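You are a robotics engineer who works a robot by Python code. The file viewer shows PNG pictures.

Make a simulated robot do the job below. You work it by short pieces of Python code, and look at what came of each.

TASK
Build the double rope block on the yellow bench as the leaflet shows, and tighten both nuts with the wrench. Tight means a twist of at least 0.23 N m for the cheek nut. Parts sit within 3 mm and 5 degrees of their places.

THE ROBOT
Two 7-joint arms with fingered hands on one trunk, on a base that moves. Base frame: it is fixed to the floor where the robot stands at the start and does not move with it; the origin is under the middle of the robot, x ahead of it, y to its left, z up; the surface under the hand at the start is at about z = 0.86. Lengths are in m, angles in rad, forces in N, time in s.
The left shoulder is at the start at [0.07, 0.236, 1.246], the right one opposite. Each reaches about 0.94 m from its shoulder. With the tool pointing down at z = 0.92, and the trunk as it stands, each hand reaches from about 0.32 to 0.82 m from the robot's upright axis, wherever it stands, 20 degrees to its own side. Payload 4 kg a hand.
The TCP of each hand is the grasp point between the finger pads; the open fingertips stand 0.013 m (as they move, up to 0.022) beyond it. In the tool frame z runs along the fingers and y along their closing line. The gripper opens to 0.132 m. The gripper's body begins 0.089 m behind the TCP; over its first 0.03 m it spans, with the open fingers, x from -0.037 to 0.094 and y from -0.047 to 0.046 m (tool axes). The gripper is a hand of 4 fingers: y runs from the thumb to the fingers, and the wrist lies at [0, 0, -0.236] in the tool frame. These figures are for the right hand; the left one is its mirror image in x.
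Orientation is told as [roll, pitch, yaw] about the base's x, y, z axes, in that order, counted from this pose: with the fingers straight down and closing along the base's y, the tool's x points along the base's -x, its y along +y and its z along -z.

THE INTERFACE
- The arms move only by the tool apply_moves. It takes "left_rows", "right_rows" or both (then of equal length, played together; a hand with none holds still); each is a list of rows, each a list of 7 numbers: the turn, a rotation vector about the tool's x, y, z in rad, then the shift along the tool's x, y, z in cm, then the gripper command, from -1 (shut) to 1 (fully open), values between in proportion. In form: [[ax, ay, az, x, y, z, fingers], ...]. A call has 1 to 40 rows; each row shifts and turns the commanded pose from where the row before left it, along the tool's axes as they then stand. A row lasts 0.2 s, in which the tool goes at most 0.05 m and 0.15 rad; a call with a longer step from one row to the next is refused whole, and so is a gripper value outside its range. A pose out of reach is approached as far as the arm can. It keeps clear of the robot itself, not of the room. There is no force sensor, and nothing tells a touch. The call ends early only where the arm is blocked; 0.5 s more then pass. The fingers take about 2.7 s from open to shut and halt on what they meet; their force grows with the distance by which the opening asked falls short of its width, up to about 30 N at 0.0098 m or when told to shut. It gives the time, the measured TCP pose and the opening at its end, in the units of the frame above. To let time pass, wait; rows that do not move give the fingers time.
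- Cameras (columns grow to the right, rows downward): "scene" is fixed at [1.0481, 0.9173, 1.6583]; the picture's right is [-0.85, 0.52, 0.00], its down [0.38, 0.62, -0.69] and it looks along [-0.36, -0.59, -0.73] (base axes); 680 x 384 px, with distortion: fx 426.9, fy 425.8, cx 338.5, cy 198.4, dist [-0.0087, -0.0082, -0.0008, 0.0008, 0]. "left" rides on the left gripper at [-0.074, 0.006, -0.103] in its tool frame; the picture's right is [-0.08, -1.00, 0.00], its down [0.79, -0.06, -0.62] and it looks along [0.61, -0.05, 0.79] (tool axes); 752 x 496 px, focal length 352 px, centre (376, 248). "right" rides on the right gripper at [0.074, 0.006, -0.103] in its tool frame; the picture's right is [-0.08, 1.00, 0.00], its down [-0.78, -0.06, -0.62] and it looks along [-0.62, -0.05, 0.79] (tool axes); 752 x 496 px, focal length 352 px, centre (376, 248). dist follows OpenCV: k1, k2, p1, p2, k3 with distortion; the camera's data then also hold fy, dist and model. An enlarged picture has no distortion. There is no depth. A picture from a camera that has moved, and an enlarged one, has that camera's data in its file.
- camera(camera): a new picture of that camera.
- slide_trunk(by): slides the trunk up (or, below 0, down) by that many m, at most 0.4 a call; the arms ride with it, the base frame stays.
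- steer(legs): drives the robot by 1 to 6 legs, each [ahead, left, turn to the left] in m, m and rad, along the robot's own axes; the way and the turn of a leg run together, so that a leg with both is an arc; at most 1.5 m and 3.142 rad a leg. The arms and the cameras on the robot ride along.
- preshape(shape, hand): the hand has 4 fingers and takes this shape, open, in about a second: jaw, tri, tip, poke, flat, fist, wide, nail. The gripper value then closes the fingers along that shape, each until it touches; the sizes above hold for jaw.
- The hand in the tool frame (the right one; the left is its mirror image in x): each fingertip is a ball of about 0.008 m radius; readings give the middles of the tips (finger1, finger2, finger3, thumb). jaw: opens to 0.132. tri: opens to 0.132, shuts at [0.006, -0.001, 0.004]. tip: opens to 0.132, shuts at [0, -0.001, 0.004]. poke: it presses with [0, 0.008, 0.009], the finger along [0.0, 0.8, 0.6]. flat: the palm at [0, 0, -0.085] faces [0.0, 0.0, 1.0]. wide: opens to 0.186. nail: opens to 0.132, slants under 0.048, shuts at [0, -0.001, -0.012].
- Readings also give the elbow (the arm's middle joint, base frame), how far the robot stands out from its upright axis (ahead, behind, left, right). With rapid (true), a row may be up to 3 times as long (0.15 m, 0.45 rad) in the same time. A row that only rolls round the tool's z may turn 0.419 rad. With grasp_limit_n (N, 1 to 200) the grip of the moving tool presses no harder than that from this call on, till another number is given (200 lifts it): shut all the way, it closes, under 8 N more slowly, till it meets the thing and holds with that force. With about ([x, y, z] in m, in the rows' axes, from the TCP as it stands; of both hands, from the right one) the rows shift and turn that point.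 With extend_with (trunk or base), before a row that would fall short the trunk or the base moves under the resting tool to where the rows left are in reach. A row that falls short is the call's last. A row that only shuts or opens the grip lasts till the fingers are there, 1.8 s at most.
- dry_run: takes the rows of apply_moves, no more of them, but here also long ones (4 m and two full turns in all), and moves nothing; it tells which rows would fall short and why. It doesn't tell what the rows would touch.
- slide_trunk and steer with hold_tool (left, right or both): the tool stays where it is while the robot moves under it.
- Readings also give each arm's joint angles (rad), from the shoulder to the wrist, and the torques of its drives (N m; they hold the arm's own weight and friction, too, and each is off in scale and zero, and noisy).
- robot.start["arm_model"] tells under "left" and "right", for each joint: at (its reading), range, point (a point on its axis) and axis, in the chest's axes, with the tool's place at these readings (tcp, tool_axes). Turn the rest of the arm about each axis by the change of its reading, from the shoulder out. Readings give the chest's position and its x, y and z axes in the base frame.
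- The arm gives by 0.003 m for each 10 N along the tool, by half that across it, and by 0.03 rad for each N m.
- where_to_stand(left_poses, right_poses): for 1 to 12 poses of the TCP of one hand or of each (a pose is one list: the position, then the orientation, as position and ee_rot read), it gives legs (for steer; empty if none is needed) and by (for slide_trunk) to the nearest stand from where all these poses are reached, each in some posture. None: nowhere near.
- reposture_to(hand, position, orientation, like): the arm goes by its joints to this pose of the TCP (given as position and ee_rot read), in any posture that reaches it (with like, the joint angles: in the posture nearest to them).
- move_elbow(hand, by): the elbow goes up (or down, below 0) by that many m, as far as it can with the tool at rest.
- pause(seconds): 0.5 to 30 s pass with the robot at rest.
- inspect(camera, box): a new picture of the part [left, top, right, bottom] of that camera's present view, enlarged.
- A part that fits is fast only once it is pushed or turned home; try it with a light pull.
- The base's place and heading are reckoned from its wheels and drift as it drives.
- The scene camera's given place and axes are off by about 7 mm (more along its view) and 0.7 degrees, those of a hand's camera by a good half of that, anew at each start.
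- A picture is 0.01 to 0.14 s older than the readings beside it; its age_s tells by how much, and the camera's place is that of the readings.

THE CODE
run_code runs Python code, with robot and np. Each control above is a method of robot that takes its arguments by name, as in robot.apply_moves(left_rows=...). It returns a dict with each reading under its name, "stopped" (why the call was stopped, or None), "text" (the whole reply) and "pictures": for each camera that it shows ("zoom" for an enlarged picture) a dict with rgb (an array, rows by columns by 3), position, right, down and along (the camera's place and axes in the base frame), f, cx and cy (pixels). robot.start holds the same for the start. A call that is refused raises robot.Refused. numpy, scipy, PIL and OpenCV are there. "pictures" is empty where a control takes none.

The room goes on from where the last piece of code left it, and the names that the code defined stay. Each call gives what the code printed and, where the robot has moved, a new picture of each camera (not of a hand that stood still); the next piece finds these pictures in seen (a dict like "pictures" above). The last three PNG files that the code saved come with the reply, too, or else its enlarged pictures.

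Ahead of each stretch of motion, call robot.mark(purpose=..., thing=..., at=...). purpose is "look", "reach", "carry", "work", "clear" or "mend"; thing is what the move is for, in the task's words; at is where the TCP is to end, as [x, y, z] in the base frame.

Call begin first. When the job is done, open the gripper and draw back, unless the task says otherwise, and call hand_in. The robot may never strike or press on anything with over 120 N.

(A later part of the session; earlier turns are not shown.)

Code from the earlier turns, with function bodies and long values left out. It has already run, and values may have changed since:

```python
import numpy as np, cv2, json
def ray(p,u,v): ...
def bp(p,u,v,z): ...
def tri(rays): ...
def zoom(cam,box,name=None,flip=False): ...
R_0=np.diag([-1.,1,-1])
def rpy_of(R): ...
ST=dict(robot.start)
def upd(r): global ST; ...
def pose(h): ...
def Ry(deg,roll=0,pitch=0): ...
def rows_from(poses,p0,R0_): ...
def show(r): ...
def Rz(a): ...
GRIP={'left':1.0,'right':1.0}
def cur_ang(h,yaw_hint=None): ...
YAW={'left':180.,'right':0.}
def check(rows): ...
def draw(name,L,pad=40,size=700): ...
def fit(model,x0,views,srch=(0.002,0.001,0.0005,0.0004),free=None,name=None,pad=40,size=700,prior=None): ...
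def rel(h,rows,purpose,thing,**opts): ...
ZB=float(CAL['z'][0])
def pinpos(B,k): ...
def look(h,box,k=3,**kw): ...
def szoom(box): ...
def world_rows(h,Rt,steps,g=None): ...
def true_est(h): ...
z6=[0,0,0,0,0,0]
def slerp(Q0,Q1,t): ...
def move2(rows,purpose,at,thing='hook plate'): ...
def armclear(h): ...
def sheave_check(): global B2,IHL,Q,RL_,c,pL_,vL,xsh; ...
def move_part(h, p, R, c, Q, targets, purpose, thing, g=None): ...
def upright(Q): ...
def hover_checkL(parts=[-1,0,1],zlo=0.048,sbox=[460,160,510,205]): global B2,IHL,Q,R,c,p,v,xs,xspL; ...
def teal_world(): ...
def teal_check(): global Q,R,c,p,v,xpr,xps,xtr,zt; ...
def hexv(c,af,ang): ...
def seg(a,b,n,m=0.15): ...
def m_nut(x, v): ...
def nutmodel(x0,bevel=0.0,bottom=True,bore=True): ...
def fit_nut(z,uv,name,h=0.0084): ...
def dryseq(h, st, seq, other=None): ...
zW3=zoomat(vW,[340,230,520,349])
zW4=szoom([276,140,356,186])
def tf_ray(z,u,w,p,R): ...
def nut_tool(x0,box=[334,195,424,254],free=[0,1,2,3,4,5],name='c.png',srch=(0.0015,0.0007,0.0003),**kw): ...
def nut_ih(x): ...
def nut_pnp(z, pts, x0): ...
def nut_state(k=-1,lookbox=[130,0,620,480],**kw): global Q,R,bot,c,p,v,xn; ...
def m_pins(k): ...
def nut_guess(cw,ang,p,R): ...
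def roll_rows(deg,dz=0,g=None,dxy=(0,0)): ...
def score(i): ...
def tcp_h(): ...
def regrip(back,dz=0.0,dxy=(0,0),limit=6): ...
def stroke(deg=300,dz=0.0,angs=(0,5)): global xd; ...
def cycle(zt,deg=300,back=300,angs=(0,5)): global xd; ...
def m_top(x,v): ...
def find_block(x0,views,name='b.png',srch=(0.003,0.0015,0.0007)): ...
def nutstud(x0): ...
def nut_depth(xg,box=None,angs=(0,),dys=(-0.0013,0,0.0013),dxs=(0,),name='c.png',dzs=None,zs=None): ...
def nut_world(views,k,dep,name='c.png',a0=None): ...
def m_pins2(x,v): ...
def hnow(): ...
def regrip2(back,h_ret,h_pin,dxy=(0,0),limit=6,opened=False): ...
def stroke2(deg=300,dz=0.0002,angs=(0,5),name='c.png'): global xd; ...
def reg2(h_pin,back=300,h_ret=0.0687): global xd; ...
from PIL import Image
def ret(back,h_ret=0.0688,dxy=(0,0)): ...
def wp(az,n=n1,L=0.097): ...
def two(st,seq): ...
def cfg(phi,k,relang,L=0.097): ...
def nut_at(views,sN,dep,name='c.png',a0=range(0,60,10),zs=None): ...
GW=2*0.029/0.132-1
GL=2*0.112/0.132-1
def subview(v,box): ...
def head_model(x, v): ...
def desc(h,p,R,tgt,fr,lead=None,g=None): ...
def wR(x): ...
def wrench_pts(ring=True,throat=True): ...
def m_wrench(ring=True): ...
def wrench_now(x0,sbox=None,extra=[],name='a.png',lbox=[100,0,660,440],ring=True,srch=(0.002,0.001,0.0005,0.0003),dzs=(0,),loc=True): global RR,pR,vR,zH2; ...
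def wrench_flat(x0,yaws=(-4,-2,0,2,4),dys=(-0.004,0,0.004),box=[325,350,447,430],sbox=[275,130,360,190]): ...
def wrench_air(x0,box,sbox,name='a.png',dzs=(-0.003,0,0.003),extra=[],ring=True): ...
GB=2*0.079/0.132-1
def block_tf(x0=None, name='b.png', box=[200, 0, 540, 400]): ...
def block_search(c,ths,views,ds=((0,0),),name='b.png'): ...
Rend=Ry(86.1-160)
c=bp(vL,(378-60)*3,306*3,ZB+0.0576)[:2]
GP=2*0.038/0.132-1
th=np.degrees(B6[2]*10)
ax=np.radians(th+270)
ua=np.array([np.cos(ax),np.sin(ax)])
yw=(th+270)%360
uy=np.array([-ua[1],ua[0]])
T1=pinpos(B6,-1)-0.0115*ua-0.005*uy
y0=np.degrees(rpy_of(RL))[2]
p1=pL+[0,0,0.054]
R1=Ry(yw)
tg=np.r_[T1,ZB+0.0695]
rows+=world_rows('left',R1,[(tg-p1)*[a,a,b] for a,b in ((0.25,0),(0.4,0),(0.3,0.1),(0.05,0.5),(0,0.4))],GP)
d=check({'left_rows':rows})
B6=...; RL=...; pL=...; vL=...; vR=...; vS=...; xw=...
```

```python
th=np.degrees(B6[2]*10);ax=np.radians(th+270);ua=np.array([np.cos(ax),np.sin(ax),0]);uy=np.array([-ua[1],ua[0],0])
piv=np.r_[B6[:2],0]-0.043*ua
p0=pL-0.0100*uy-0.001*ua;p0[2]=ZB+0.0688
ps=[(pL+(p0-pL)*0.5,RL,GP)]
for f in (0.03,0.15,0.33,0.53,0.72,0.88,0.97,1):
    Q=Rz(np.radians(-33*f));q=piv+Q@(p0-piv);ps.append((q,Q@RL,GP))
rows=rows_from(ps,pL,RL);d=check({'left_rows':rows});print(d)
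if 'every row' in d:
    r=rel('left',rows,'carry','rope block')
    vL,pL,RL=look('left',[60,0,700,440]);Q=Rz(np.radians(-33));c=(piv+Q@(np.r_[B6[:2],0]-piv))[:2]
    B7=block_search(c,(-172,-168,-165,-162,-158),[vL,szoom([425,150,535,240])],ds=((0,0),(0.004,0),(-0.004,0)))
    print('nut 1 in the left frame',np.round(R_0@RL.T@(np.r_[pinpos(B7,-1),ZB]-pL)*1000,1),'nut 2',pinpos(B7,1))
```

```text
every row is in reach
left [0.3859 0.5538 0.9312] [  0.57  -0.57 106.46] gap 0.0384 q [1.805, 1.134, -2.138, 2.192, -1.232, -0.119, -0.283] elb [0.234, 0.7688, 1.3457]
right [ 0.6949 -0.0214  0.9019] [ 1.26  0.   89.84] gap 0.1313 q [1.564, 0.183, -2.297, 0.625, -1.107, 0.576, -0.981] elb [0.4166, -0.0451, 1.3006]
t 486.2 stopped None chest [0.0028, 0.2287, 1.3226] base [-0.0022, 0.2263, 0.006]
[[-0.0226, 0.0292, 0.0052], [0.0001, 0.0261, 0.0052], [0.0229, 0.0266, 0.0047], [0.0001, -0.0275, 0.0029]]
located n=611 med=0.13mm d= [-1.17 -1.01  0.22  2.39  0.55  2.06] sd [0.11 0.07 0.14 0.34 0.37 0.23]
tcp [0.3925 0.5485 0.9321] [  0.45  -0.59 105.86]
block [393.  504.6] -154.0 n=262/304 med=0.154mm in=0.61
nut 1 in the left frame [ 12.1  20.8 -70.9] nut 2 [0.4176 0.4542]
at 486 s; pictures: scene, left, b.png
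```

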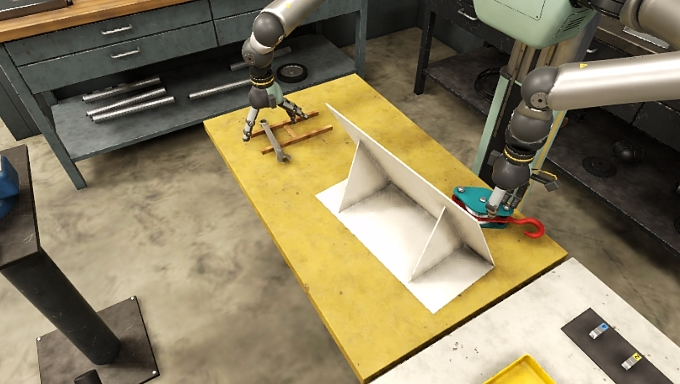

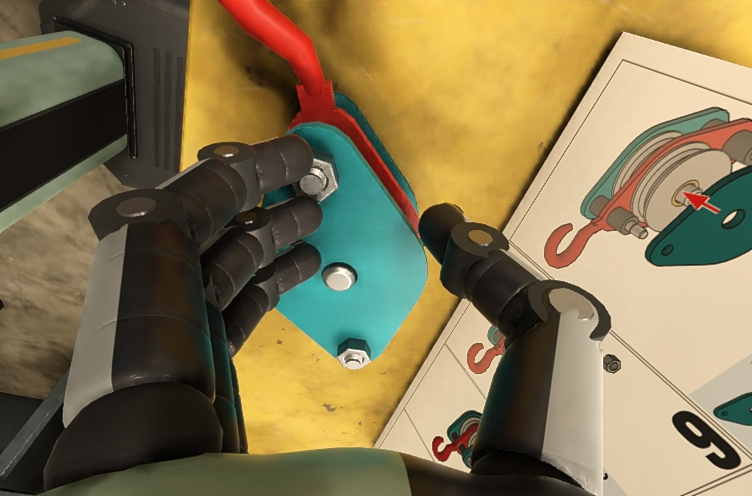

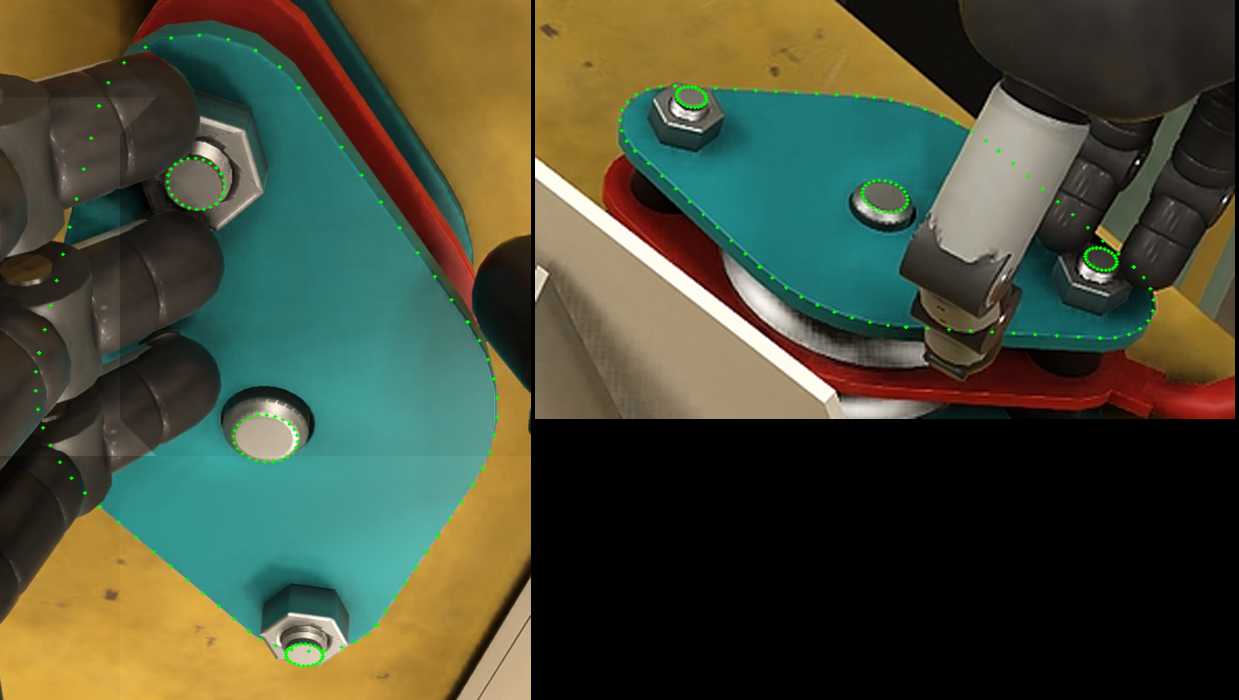

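```python
dd=0.017*np.array([np.cos(np.radians(21)),np.sin(np.radians(21)),0])
r=rel('left',world_rows('left',RL,[dd*f for f in (0.25,0.4,0.35)],GP),'carry','rope block')
vL,pL,RL=look('left',[60,0,700,440])
B7=block_search(B7[:2]+dd[:2]*0.5,(-166,-163,-160,-157),[vL,szoom([425,150,535,240])],ds=((0,0),(0.004,0),(-0.004,0)))
print('nut 1 in the left frame',np.round(R_0@RL.T@(np.r_[pinpos(B7,-1),ZB]-pL)*1000,1),'nut 2',pinpos(B7,1))
# wrench on the rack: refit with the ring, and the height of the handle's top
zz=subview(vR,[310,335,432,415]);zr=subview(vR,[320,0,442,80]);vS=szoom([245,110,315,170]);best=[]
for yw_ in (-97,-96,-95,-94):
  for dz in (0,0.001):
    x,i=fit(m_wrench(),np.array([xw[0],xw[1],ZB+0.0198+dz,np.radians(yw_)/10,0,0]),[zz,zr,vS],free=[0,1,2,3,4],srch=(0.002,0.001,0.0006,0.0003));best.append((score(i),x,i))
_,xw,i=max(best,key=lambda a:a[0]);print('wrench',np.round((xw[:3]-[0,0,ZB])*1000,2),np.round(np.degrees(xw[3:]*10),2),i)
draw('a.png',[(v,m_wrench()(xw,v)[0]) for v in (zz,zr,vS)],40,600)
zt=subview(vR,[300,185,452,295]);zs=szoom([258,128,298,156]);Image.fromarray(np.hstack([cv2.resize(zt['rgb'],(752,496)),cv2.resize(np.pad(zs['rgb'],((0,112),(0,72),(0,0))),(752,496))])).save('c.png');print(zt['rgb'].shape,zs['rgb'].shape)
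```

```text
left [0.4016 0.5608 0.9305] [  0.57  -0.69 106.46] gap 0.0377 q [1.824, 1.112, -2.159, 2.136, -1.218, -0.091, -0.318] elb [0.2443, 0.7659, 1.3514]
right [ 0.695  -0.0213  0.9022] [ 1.26  0.   89.73] gap 0.1313 q [1.566, 0.183, -2.295, 0.627, -1.107, 0.576, -0.981] elb [0.4166, -0.0451, 1.3006]
t 487.4 stopped None chest [0.0028, 0.2289, 1.3223] base [-0.0021, 0.2263, 0.006]
[[-0.0233, 0.027, 0.0058], [0.0001, 0.0261, 0.0052], [0.0229, 0.0266, 0.0047], [0.0001, -0.0275, 0.0029]]
located n=371 med=0.14mm d= [-1.47 -0.41 -0.07  0.17  1.33  2.12] sd [0.16 0.08 0.16 0.4  0.51 0.29]
tcp [0.4081 0.5543 0.9319] [  0.49  -0.69 105.77]
block [402.7 507.3] -162.1 n=266/304 med=0.134mm in=0.60
nut 1 in the left frame [ 11.4  19.4 -70.7] nut 2 [0.4199 0.4539]
wrench [713.52  82.99  20.37] [-96.55   0.6    0.  ] n=136/288 med=0.168mm in=0.59
(496, 752, 3) (385, 680, 3)
at 487 s; pictures: scene, left, b.png, a.png, c.png
```

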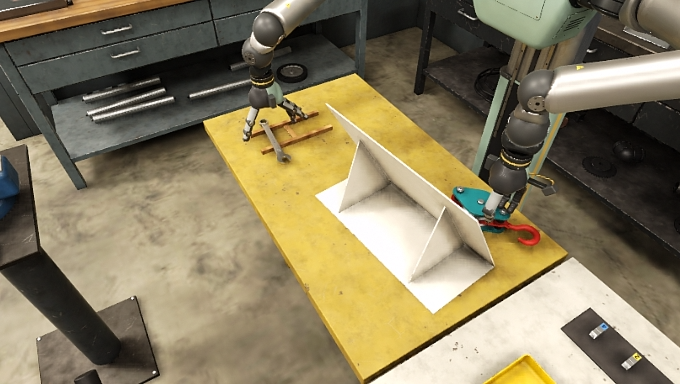

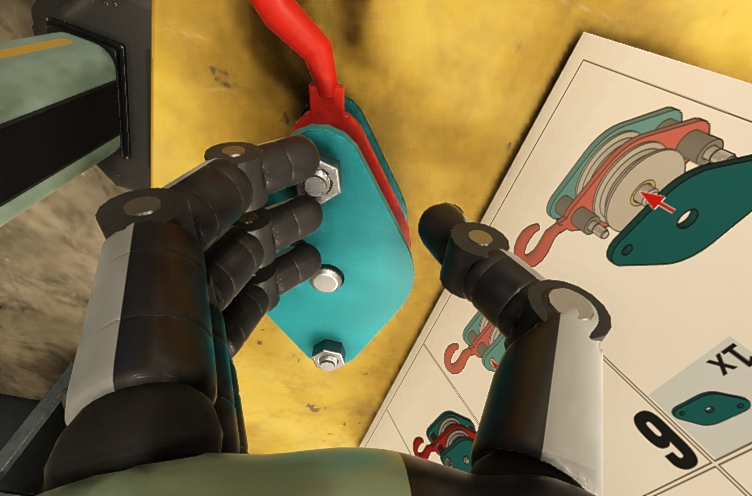

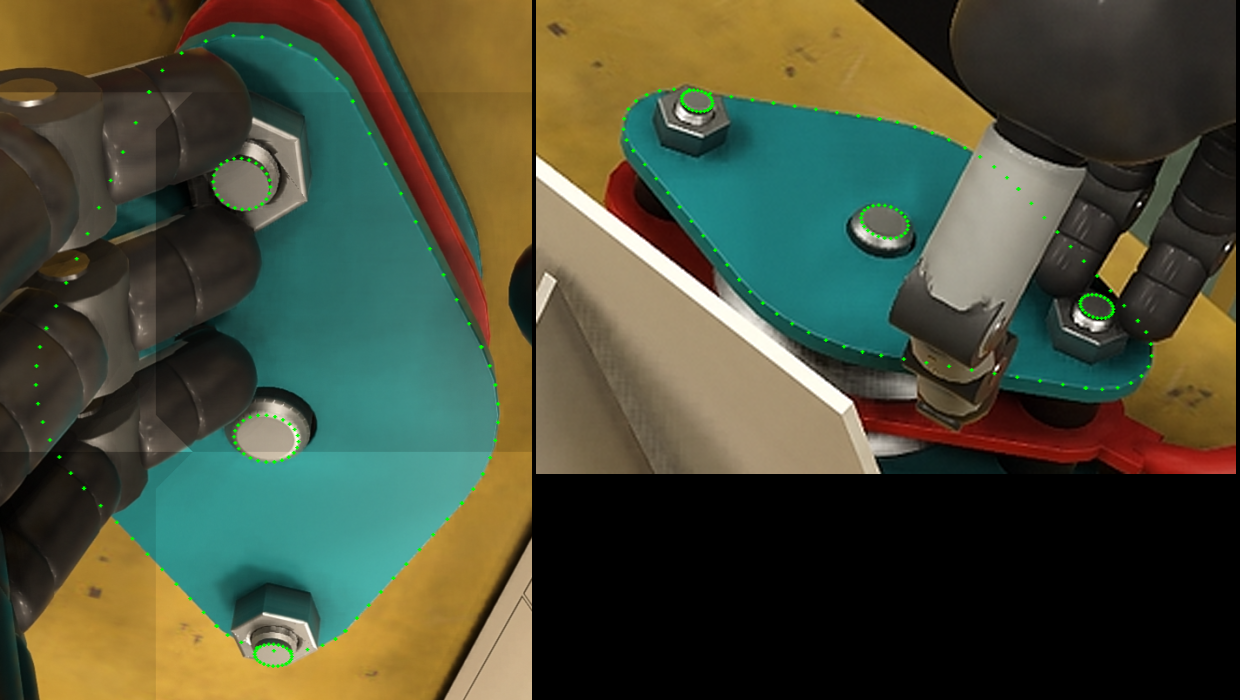

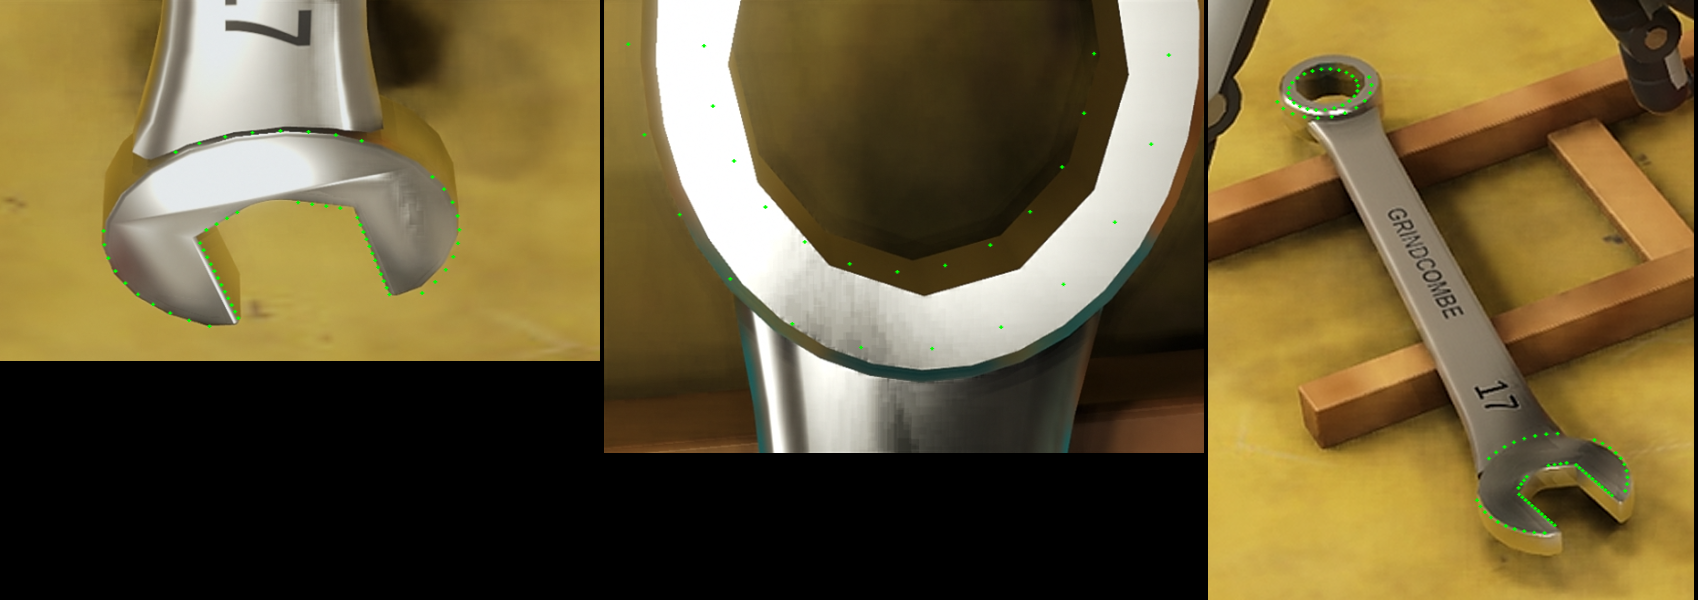

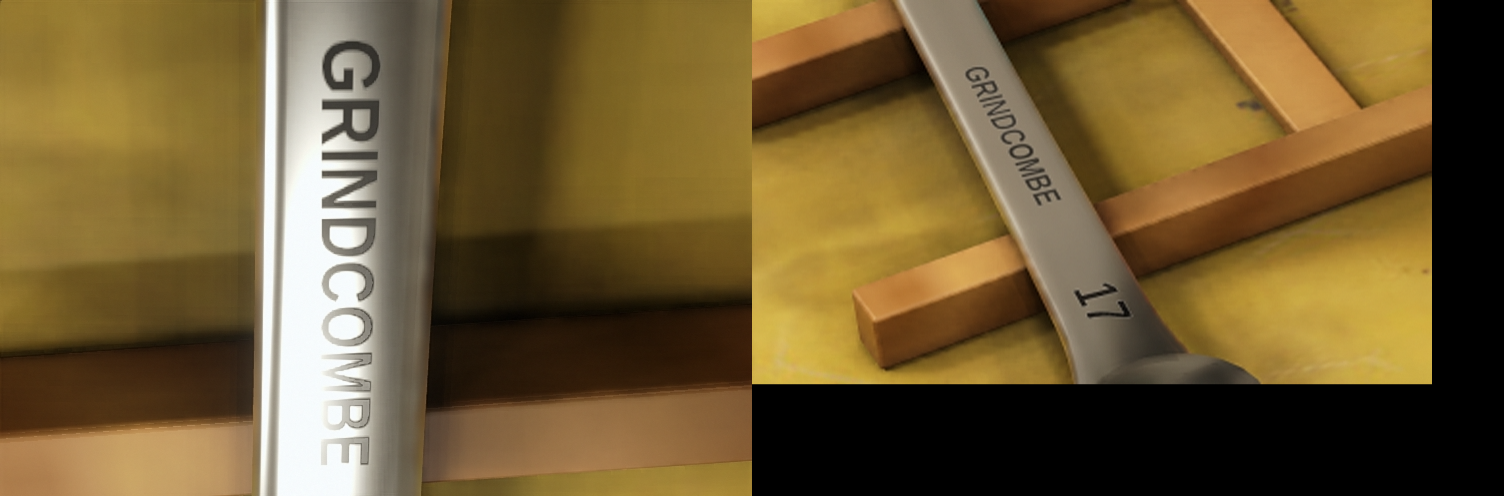

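```python
vR,pR,RR=look('right',[100,0,660,440])
zz=subview(vR,[310,335,432,415]);zr=subview(vR,[320,0,442,80]);vS=szoom([245,110,315,170]);best=[]
for yw_ in (-97.5,-97,-96.5,-96):
  for dz in (0,0.001):
    x,i=fit(m_wrench(),np.array([xw[0],xw[1],ZB+0.0198+dz,np.radians(yw_)/10,0,0]),[zz,zr,vS],free=[0,1,2,3,4],srch=(0.002,0.001,0.0006,0.0003));best.append((score(i),x,i))
_,xw,i=max(best,key=lambda a:a[0]);print('wrench',np.round((xw[:3]-[0,0,ZB])*1000,2),np.round(np.degrees(xw[3:]*10),2),i)
draw('a.png',[(v,m_wrench()(xw,v)[0]) for v in (zz,zr,vS)],40,600)
zt=subview(vR,[300,185,452,295])
for a,b in (((351,63),(977-752,73)),((348,325),(1024-752,157)),((345,451),(1048-752,197))):
    X,e=tri([ray(zt,*a),ray(zs,b[0],b[1])]);print(np.round((X-[0,0,ZB])*1000,1),np.round(e[0]*1000,2))
# the same letters while it lay on the bench
Image.fromarray(zt['rgb']).save('c.png')
for a,b in (((358,178),(268,227)),((359,326),(385,174))):
    X,e=tri([ray(zW3,*a),ray(zW4,*b)]);print('bench',np.round((X-[0,0,ZB])*1000,1),np.round(e[0]*1000,2))
```

```text
located n=666 med=0.10mm d= [ 0.49 -0.69  0.02  0.45  0.54  1.41] sd [0.12 0.06 0.09 0.27 0.24 0.35]
tcp [ 0.6959 -0.0304  0.9009] [ 1.32 -0.02 89.19]
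wrench [712.96  83.34  19.87] [-97.01  -0.06   0.  ] n=157/288 med=0.111mm in=0.64
[698.9 -38.2  19.8] 0.08
[702.3  -8.4  18.6] 0.1
[704.3   7.5  19.7] 0.11
bench [670.5 137.8   7.9] 0.08
bench [623.5 133.2   6.1] 0.25
at 487 s; pictures: a.png, c.png
```

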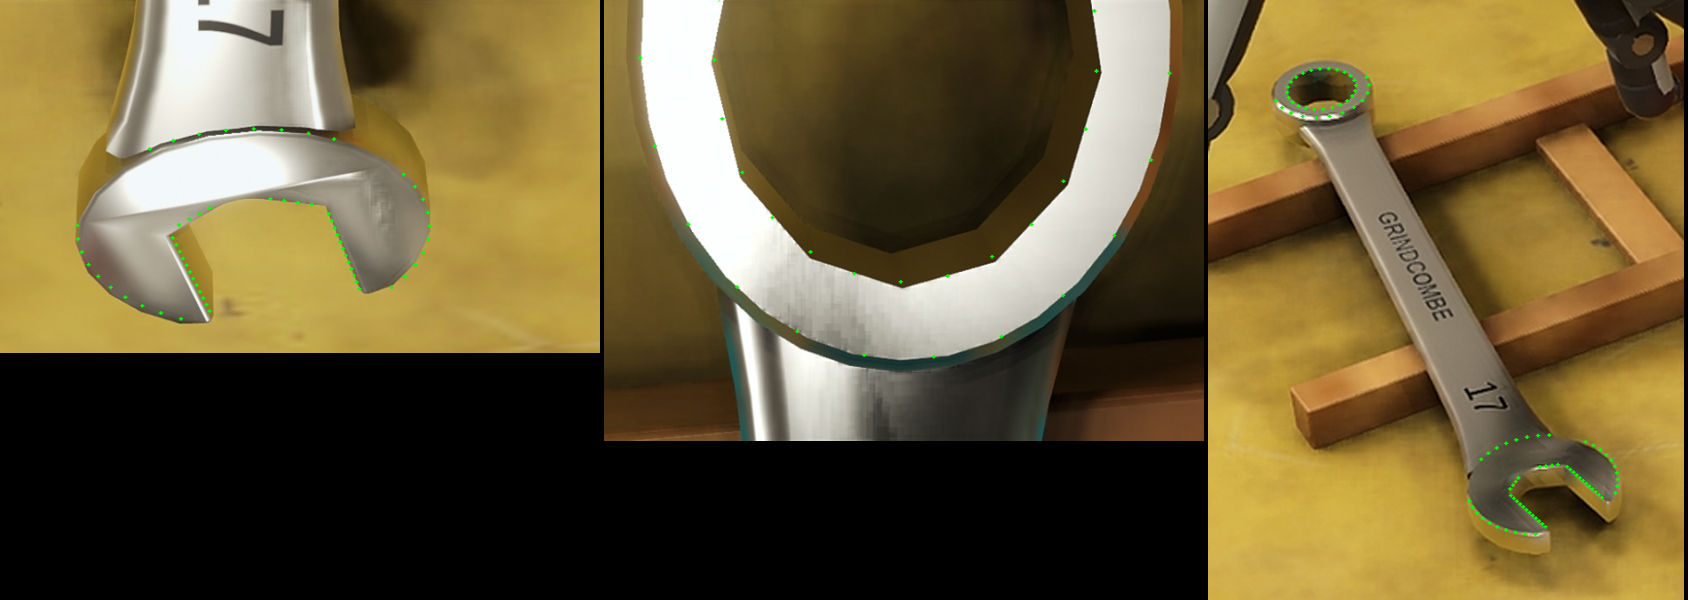

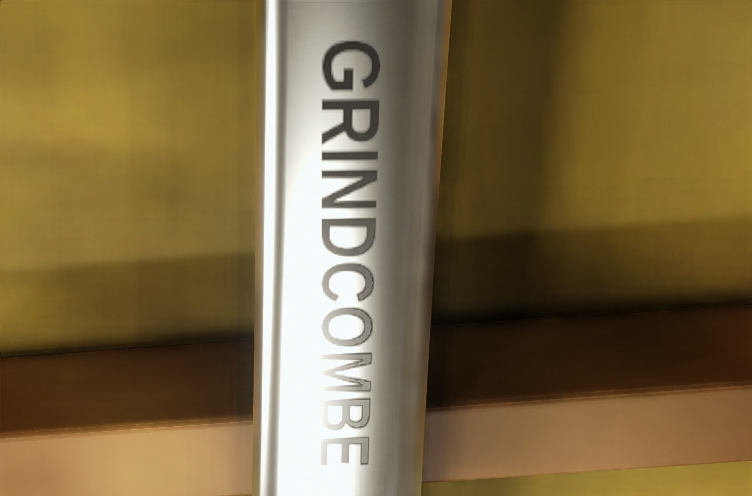

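```python
az=np.degrees(xw[3]*10);u=np.array([np.cos(np.radians(az)),np.sin(np.radians(az))]);n=np.array([-u[1],u[0]])
tg=np.r_[xw[:2]+0.091*u-0.003*n,ZB+0.0080];Rg=Ry(az+180,4.5,0)
fz=np.array([0,0,0.02,0.05,0.1,0.17,0.27,0.42,0.6,0.78,0.92,0.98,1]);fx=np.minimum(1,np.arange(1,14)/7)
rr=rows_from([(np.r_[pR[:2]+(tg-pR)[:2]*b,pR[2]+(tg-pR)[2]*a],slerp(RR,Rg,b),GW) for a,b in zip(fz,fx)],pR,RR)
th=np.degrees(B7[2]*10);ax=np.radians(th+270);ua=np.array([np.cos(ax),np.sin(ax),0]);uy=np.array([-ua[1],ua[0],0])
TL=np.r_[B7[:2],ZB+0.0700]+0.008*ua;RLg=Ry(th+270,1.0,0);dl=TL-pL;dlat=(dl@uy)*uy;dax=dl-dlat;print(dl@uy,dl@ua)
f1=np.minimum(1,np.array([0.2,0.5,0.8,1,1,1,1,1,1,1,1,1,1]));f2=np.array([0,0,0.05,0.2,0.4,0.6,0.8,0.93,1,1,1,1,1])
rl=rows_from([(pL+dlat*a+dax*b,slerp(RL,RLg,b),GP) for a,b in zip(f1,f2)],pL,RL)
rows={'left_rows':rl,'right_rows':rr};d=check(rows);print(d)
if 'every row' in d:
    r=move2(rows,'reach',tg,'wrench');GRIP['right']=GW
    for h in ('left','right'): YAW[h]=cur_ang(h)[2]
    vR,pR,RR=look('right',[100,0,660,440]);ft=np.array(ST['right_fingertips']);P=pR+ft@RR.T;print(np.round((P-[0,0,ZB])*1000,1),'across',np.round((P[:,:2]-xw[:2])@n*1000,1),'along',np.round((P[:,:2]-xw[:2])@u*1000,1))
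    vL,pL,RL=look('left',[60,0,700,440]);B7=find_block(B7,[vL,szoom([425,150,535,240])])
    print('block in the left frame',np.round(R_0@RL.T@(np.r_[B7[:2],ZB]-pL)*1000,1))
```

```text
0.019573696561284017 -0.03507844282221509
right hand would fall short: row 8, 12 (row 8: joint 3 at its end (1 is at the shoulder); short by 0.006 m and 0.0 rad; another posture of the arm reaches the last pose; with extend_with the robot looks for a place from which the rows are in reach)
at 487 s; pictures: scene
```

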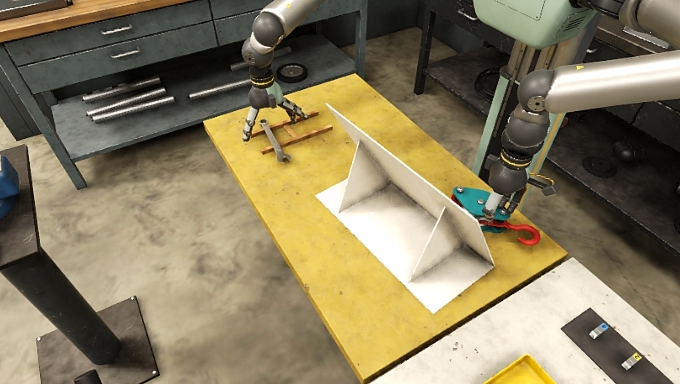

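```python
def dry_dz(rows_end,dz):
    # the same end poses as if the trunk stood dz higher
    out={}
    for h,L in rows_end.items():
        p,R=pose(h);out[h+'_rows']=rows_from([(np.array(q)-[0,0,dz],Q,GRIP[h]) for q,Q in L],p,R)
    return robot.dry_run(**out)['text'].split('\n')[0][:300]
def rd(h,q,Q):
    pt,Rt=true_est(h);p,R=pose(h);return p+R@(Rt.T@(np.array(q)-pt)),R@(Rt.T@Q)
n2=pinpos(B7,1)
def wpose(a,L=0.094,nn=n2): return rd('right',[nn[0]+L*np.cos(np.radians(a)),nn[1]+L*np.sin(np.radians(a)),ZB+0.052],Ry(a-180,4.5,0))
seqR=[rd('right',tg+[0,0,0.03],Rg),rd('right',tg+[0,0,0.015],Rg),rd('right',tg,Rg),rd('right',tg-[0,0,0.003],Rg),rd('right',tg+[0,0,0.04],Rg),rd('right',[0.44,0.08,0.92],Ry(95,4.5)),wpose(285,0.12),wpose(285),wpose(260),wpose(230)]
seqL=[rd('left',TL,RLg)]*len(seqR)
for dz in (0,-0.02,-0.04,-0.06): print(dz,dry_dz({'right':seqR,'left':seqL},dz))
print(ST['right_joint angles'],[ (j['range']) for j in robot.start['arm_model']['right']['joints']] if 'joints' in robot.start['arm_model']['right'] else '')
```

```text
0 right hand would fall short: row 2, 3, 4 (row 2: joint 3 at its end (1 is at the shoulder); short by 0.01 m and 0.017 rad; another posture of the arm reaches the last pose; with extend_with the robot looks for a place from which the rows are in reach)
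-0.02 right hand would fall short: row 3, 4 (row 3: joint 3 at its end (1 is at the shoulder); short by 0.016 m and 0.0 rad; another posture of the arm reaches the last pose; with extend_with the robot looks for a place from which the rows are in reach)
-0.04 every row is in reach
-0.06 every row is in reach
[1.566, 0.183, -2.295, 0.627, -1.107, 0.576, -0.981]
at 487 s; pictures: scene
```

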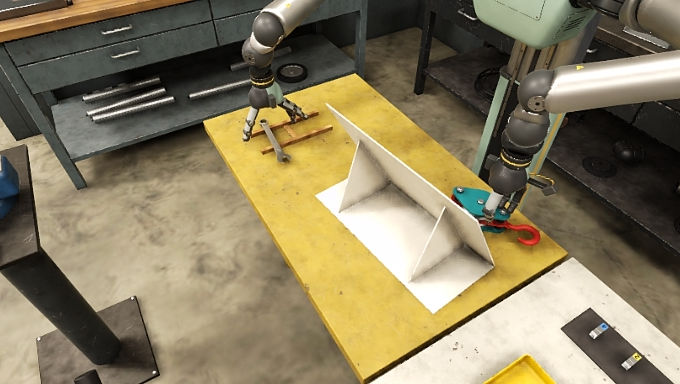

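```python
dl=TL+[0,0,0.003]-pL;dlat=(dl@uy)*uy;dax=dl-dlat
rl=rows_from([(pL+dlat*a+dax*b,slerp(RL,RLg,b),GP) for a,b in zip((0.3,0.75,1,1,1,1),(0,0.05,0.3,0.62,0.88,1))],pL,RL)
r=rel('left',rl,'reach','rope block')
robot.mark(purpose='reach',thing='wrench',at=[float(a) for a in np.round(tg,4)])
r=upd(robot.slide_trunk(by=-0.06,hold_tool='both'));show(r)
vR,pR,RR=look('right',[100,0,660,440])
rr=rows_from([(np.r_[pR[:2]+(tg-pR)[:2]*b,pR[2]+(tg-pR)[2]*a],slerp(RR,Rg,b),GW) for a,b in zip(fz,fx)],pR,RR)
d=check({'right_rows':rr});print(d)
if 'every row' in d:
    r=rel('right',rr,'reach','wrench')
    vR,pR,RR=look('right',[100,0,660,440]);ft=np.array(ST['right_fingertips']);P=pR+ft@RR.T;print(np.round((P-[0,0,ZB])*1000,1),'across',np.round((P[:,:2]-xw[:2])@n*1000,1),'along',np.round((P[:,:2]-xw[:2])@u*1000,1))
    vL,pL,RL=look('left',[60,0,700,440]);B7=find_block(B7,[vL,szoom([425,150,535,240])])
    print('block in the left frame',np.round(R_0@RL.T@(np.r_[B7[:2],ZB]-pL)*1000,1))
    Image.fromarray(szoom([250,118,310,166])['rgb']).save('a.png')
```

```text
left [0.3973 0.521  0.9322] [  0.11   0.63 108.46] gap 0.0382 q [1.791, 1.044, -2.119, 2.197, -1.204, -0.113, -0.155] elb [0.2628, 0.7494, 1.3501]
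right [ 0.6976 -0.021   0.9001] [ 1.26  0.   89.73] gap 0.1313 q [1.569, 0.188, -2.29, 0.635, -1.108, 0.569, -0.979] elb [0.4152, -0.0464, 1.2972]
t 489.0 stopped None chest [0.0052, 0.2279, 1.3214] base [-0.0021, 0.2263, 0.006]
[[-0.0233, 0.027, 0.0058], [0.0, 0.0268, 0.0051], [0.0229, 0.0266, 0.0047], [0.0001, -0.0275, 0.0029]]
left [0.3974 0.5215 0.9325] [  0.23   0.63 108.29] gap 0.0382 q [1.927, 1.072, -2.075, 2.262, -1.309, 0.012, -0.11] elb [0.2474, 0.753, 1.3187]
right [ 0.6973 -0.021   0.9006] [ 1.26  0.   89.73] gap 0.1313 q [1.674, 0.232, -2.238, 0.73, -1.204, 0.548, -0.998] elb [0.418, -0.058, 1.2812]
t 490.6 stopped None chest [0.0043, 0.2288, 1.2666] base [-0.0021, 0.2263, 0.006]
located n=753 med=0.09mm d= [-0.98  0.42 -1.07  0.26 -0.05 -0.18] sd [0.11 0.06 0.08 0.26 0.22 0.32]
tcp [ 0.6966 -0.0303  0.9016] [ 1.32 -0.01 89.18]
every row is in reach
left [0.3977 0.5207 0.9321] [  0.23   0.63 108.29] gap 0.0382 q [1.927, 1.072, -2.075, 2.26, -1.307, 0.012, -0.11] elb [0.2474, 0.753, 1.3187]
right [0.699  0.0023 0.8691] [ 4.41  0.   83.54] gap 0.0298 q [1.552, 0.038, -2.45, 0.426, -1.164, 0.815, -0.911] elb [0.4189, 0.0014, 1.2351]
t 494.0 stopped None chest [0.0044, 0.2289, 1.2666] base [-0.0021, 0.2263, 0.006]
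[[0.0233, 0.103, -0.0118], [-0.0002, 0.022, -0.0107], [-0.0233, 0.1035, -0.0128], [0.0002, -0.0233, -0.012]]
located n=133 med=0.09mm d= [-0.18  0.6   0.    1.06 -1.56  1.62] sd [0.31 0.15 0.21 0.96 0.75 1.2 ]
tcp [ 0.6987 -0.007   0.8679] [ 4.38  0.04 82.93]
[[594.8 -17.6  26.1]
 [677.7  -4.2  18.8]
 [600.1  28.7  27.1]
 [722.6 -10.2  16.6]] across [-105.   -24.3 -105.4   21. ] along [114.6  91.2  68.   91.6]
located n=559 med=0.14mm d= [ 0.1  -1.48  0.44  1.13 -0.08  1.31] sd [0.16 0.09 0.15 0.33 0.45 0.35]
tcp [0.4031 0.5148 0.9331] [  0.24   0.54 107.78]
block [402.9 507.4] -162.4 n=263/304 med=0.174mm in=0.52
block in the left frame [ -6.3   2.1 -71.7]
at 494 s; pictures: scene, right, left, b.png, a.png
```

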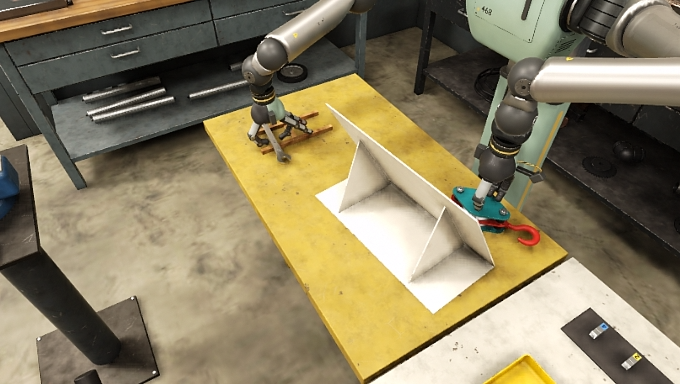

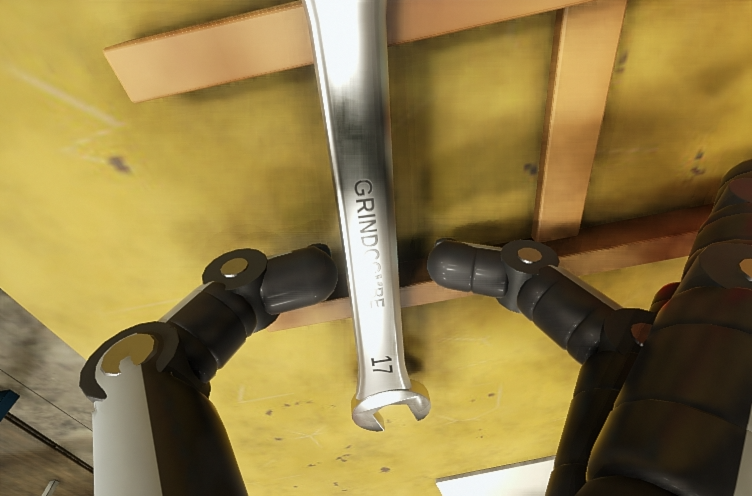

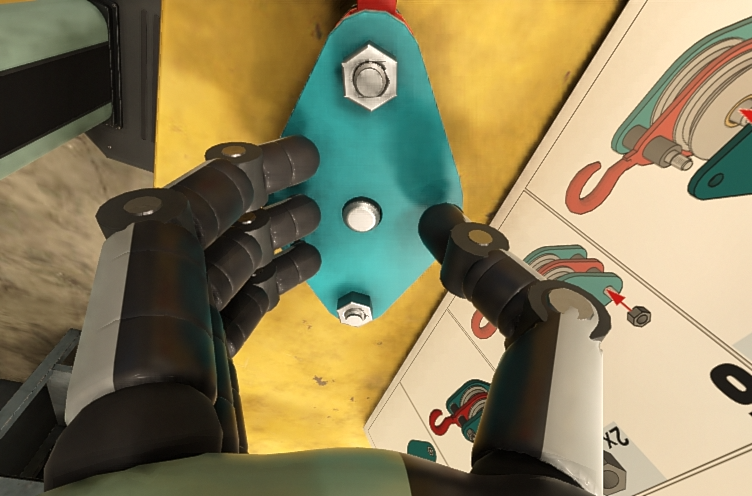

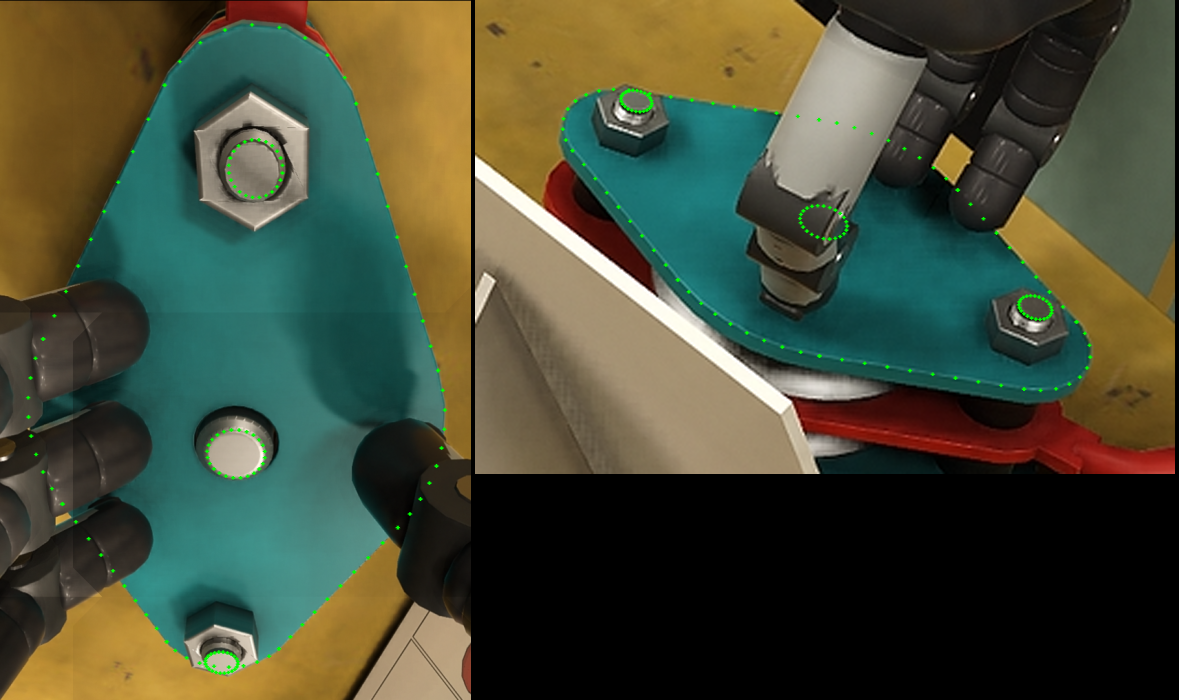

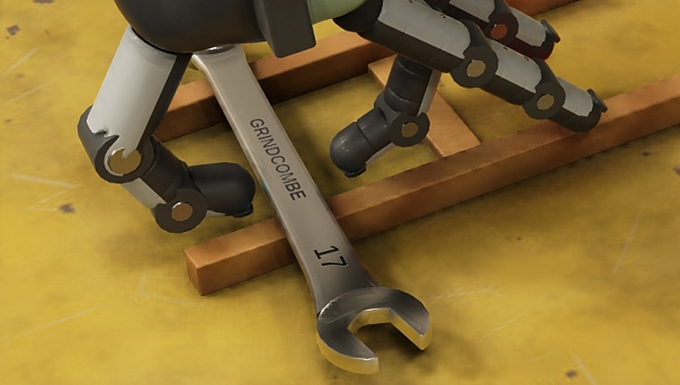

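```python
r=rel('right',world_rows('right',RR,[(0,0,0.0013)],GW)+[z6+[-1]],'reach','wrench',grasp_limit_n=5)
vR,pR,RR=look('right',[100,0,660,440]);ft=np.array(ST['right_fingertips']);P=pR+ft@RR.T;print(np.round((P-[0,0,ZB])*1000,1),'across',np.round((P[:,:2]-xw[:2])@n*1000,1))
zoom('right',[270,190,500,340],'b.png')
if 0.0115<ST['right_finger_gap']<0.017:
    r=rel('right',world_rows('right',RR,[(0,0,0.003),(0,0,0.006),(0,0,0.006),(0,0,0.003)]),'carry','wrench')
    vR,pR,RR=look('right',[100,0,660,440]);x0=xw.copy();x0[2]+=0.016
    BH=[333,365,455,445]
    xa=wrench_air(x0,BH,[240,100,340,170],dzs=(-0.002,0,0.002))
```

```text
left [0.3977 0.5209 0.9321] [  0.23   0.63 108.29] gap 0.0382 q [1.927, 1.072, -2.075, 2.26, -1.307, 0.012, -0.11] elb [0.2474, 0.753, 1.3187]
right [0.6998 0.0029 0.8709] [ 4.41  0.   83.54] gap 0.0127 q [1.555, 0.04, -2.45, 0.428, -1.168, 0.815, -0.913] elb [0.4194, 0.0013, 1.2365]
t 495.6 stopped None chest [0.0043, 0.2292, 1.2666] base [-0.0021, 0.2263, 0.006]
[[0.0227, 0.0962, -0.0071], [0.0, 0.0111, -0.0119], [-0.023, 0.0959, -0.0072], [-0.0003, -0.0193, -0.0124]]
located n=115 med=0.09mm d= [-0.37  0.3   0.04  0.8  -0.18  1.1 ] sd [0.33 0.19 0.25 1.09 0.83 1.26]
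tcp [ 0.6991 -0.0073  0.87  ] [ 4.35  0.03 82.96]
[[601.7 -18.1  23. ]
 [689.   -6.   21.3]
 [607.6  27.2  23. ]
 [719.2  -9.5  19.5]] across [-98.1 -12.9 -97.8  17.5]
left [0.3978 0.5209 0.932 ] [  0.23   0.63 108.29] gap 0.0382 q [1.927, 1.072, -2.075, 2.262, -1.307, 0.012, -0.11] elb [0.2474, 0.753, 1.3187]
right [0.6998 0.0022 0.8884] [ 4.41  0.   83.54] gap 0.0083 q [1.593, 0.054, -2.426, 0.459, -1.204, 0.799, -0.932] elb [0.4202, -0.0037, 1.2501]
t 496.7 stopped None chest [0.0046, 0.2292, 1.2666] base [-0.0022, 0.2263, 0.006]
[[0.0233, 0.0916, -0.0032], [0.0006, 0.0107, -0.01], [-0.023, 0.0854, 0.0014], [0.0006, -0.0172, -0.0118]]
located n=323 med=0.07mm d= [ 0.37 -0.46  0.35 -0.4  -0.16  0.97] sd [0.23 0.1  0.2  0.67 0.44 0.73]
tcp [ 0.6998 -0.0072  0.8881] [ 4.36  0.03 82.99]
wrench head top [712.44  83.67  32.35] yaw,pitch,roll [-97.02  -1.75   3.48] n=130/192 med=0.078mm in=0.74
  in the riding frame [91.8 -1.   5.9]
at 497 s; pictures: scene, right, b.png, a.png
```

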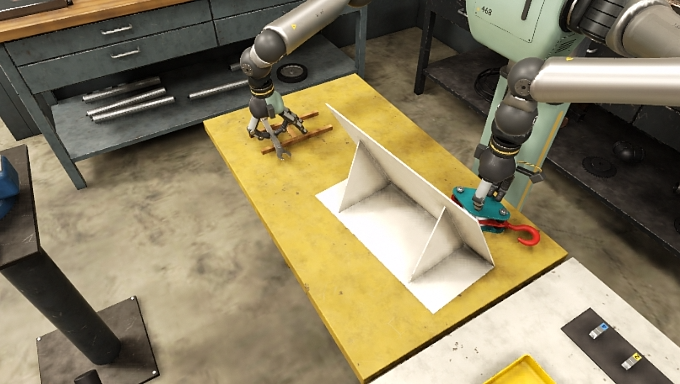

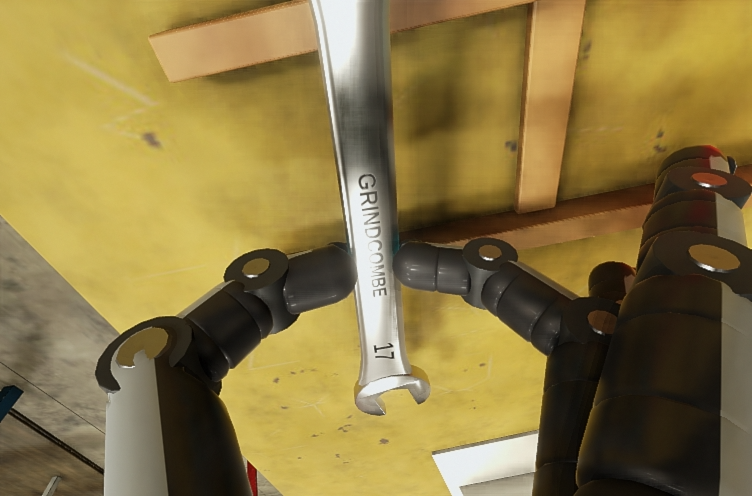

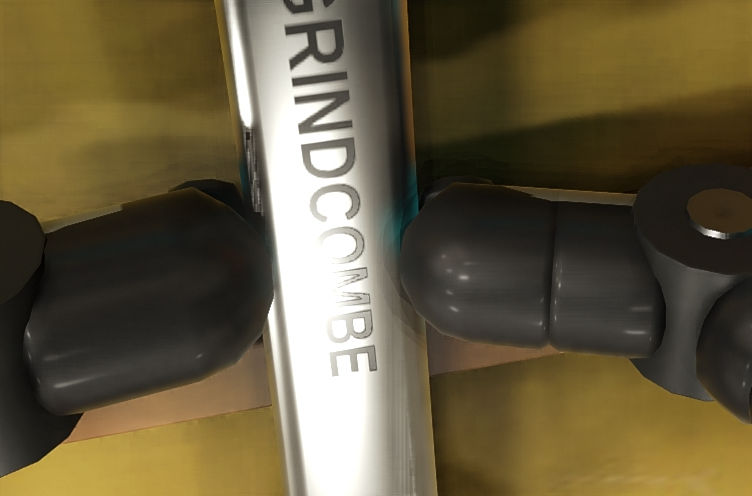

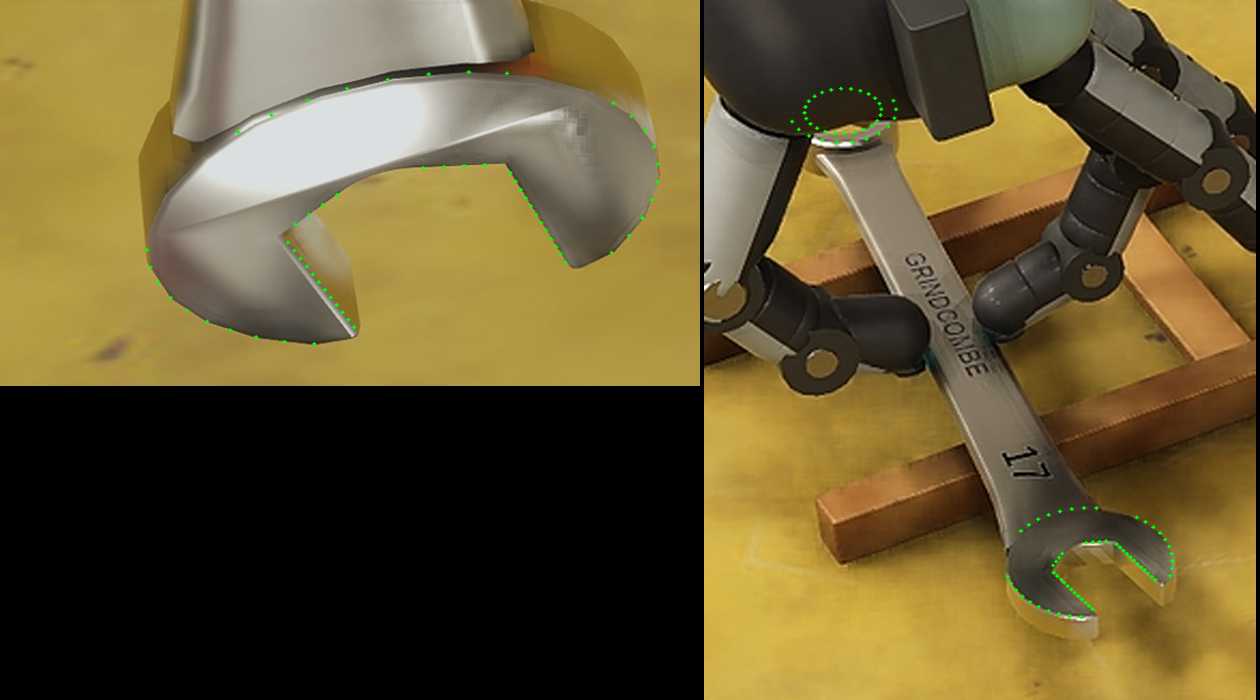

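```python
r=upd(robot.pause(seconds=3));show(r);print(ST['right_fingertips'])
vR,pR,RR=look('right',[100,0,660,440])
xa=wrench_air(xa,BH,[240,100,340,170],dzs=(-0.002,0))
zoom('right',[320,215,440,295],'b.png');Image.fromarray(szoom([262,128,292,148])['rgb']).save('c.png')
```

```text
left [0.3978 0.5208 0.932 ] [  0.23   0.63 108.29] gap 0.0382 q [1.927, 1.072, -2.075, 2.262, -1.307, 0.012, -0.11] elb [0.2474, 0.753, 1.3187]
right [0.6998 0.002  0.8883] [ 4.41  0.   83.54] gap 0.0083 q [1.592, 0.052, -2.426, 0.459, -1.204, 0.801, -0.932] elb [0.4202, -0.0037, 1.2501]
t 499.7 stopped None chest [0.0046, 0.229, 1.2666] base [-0.0021, 0.2263, 0.006]
[[0.0233, 0.0916, -0.0032], [0.0006, 0.0107, -0.01], [-0.0233, 0.0835, 0.0007], [0.0006, -0.0172, -0.0118]]
located n=293 med=0.08mm d= [ 0.35 -0.55  0.41 -0.27 -0.12  0.76] sd [0.24 0.11 0.21 0.72 0.45 0.76]
tcp [ 0.6997 -0.0075  0.8879] [ 4.38  0.03 82.97]
wrench head top [712.34  83.41  32.18] yaw,pitch,roll [-96.95  -1.82   3.53] n=128/192 med=0.101mm in=0.72
  in the riding frame [91.8 -1.   5.9]
at 500 s; pictures: scene, a.png, b.png, c.png
```

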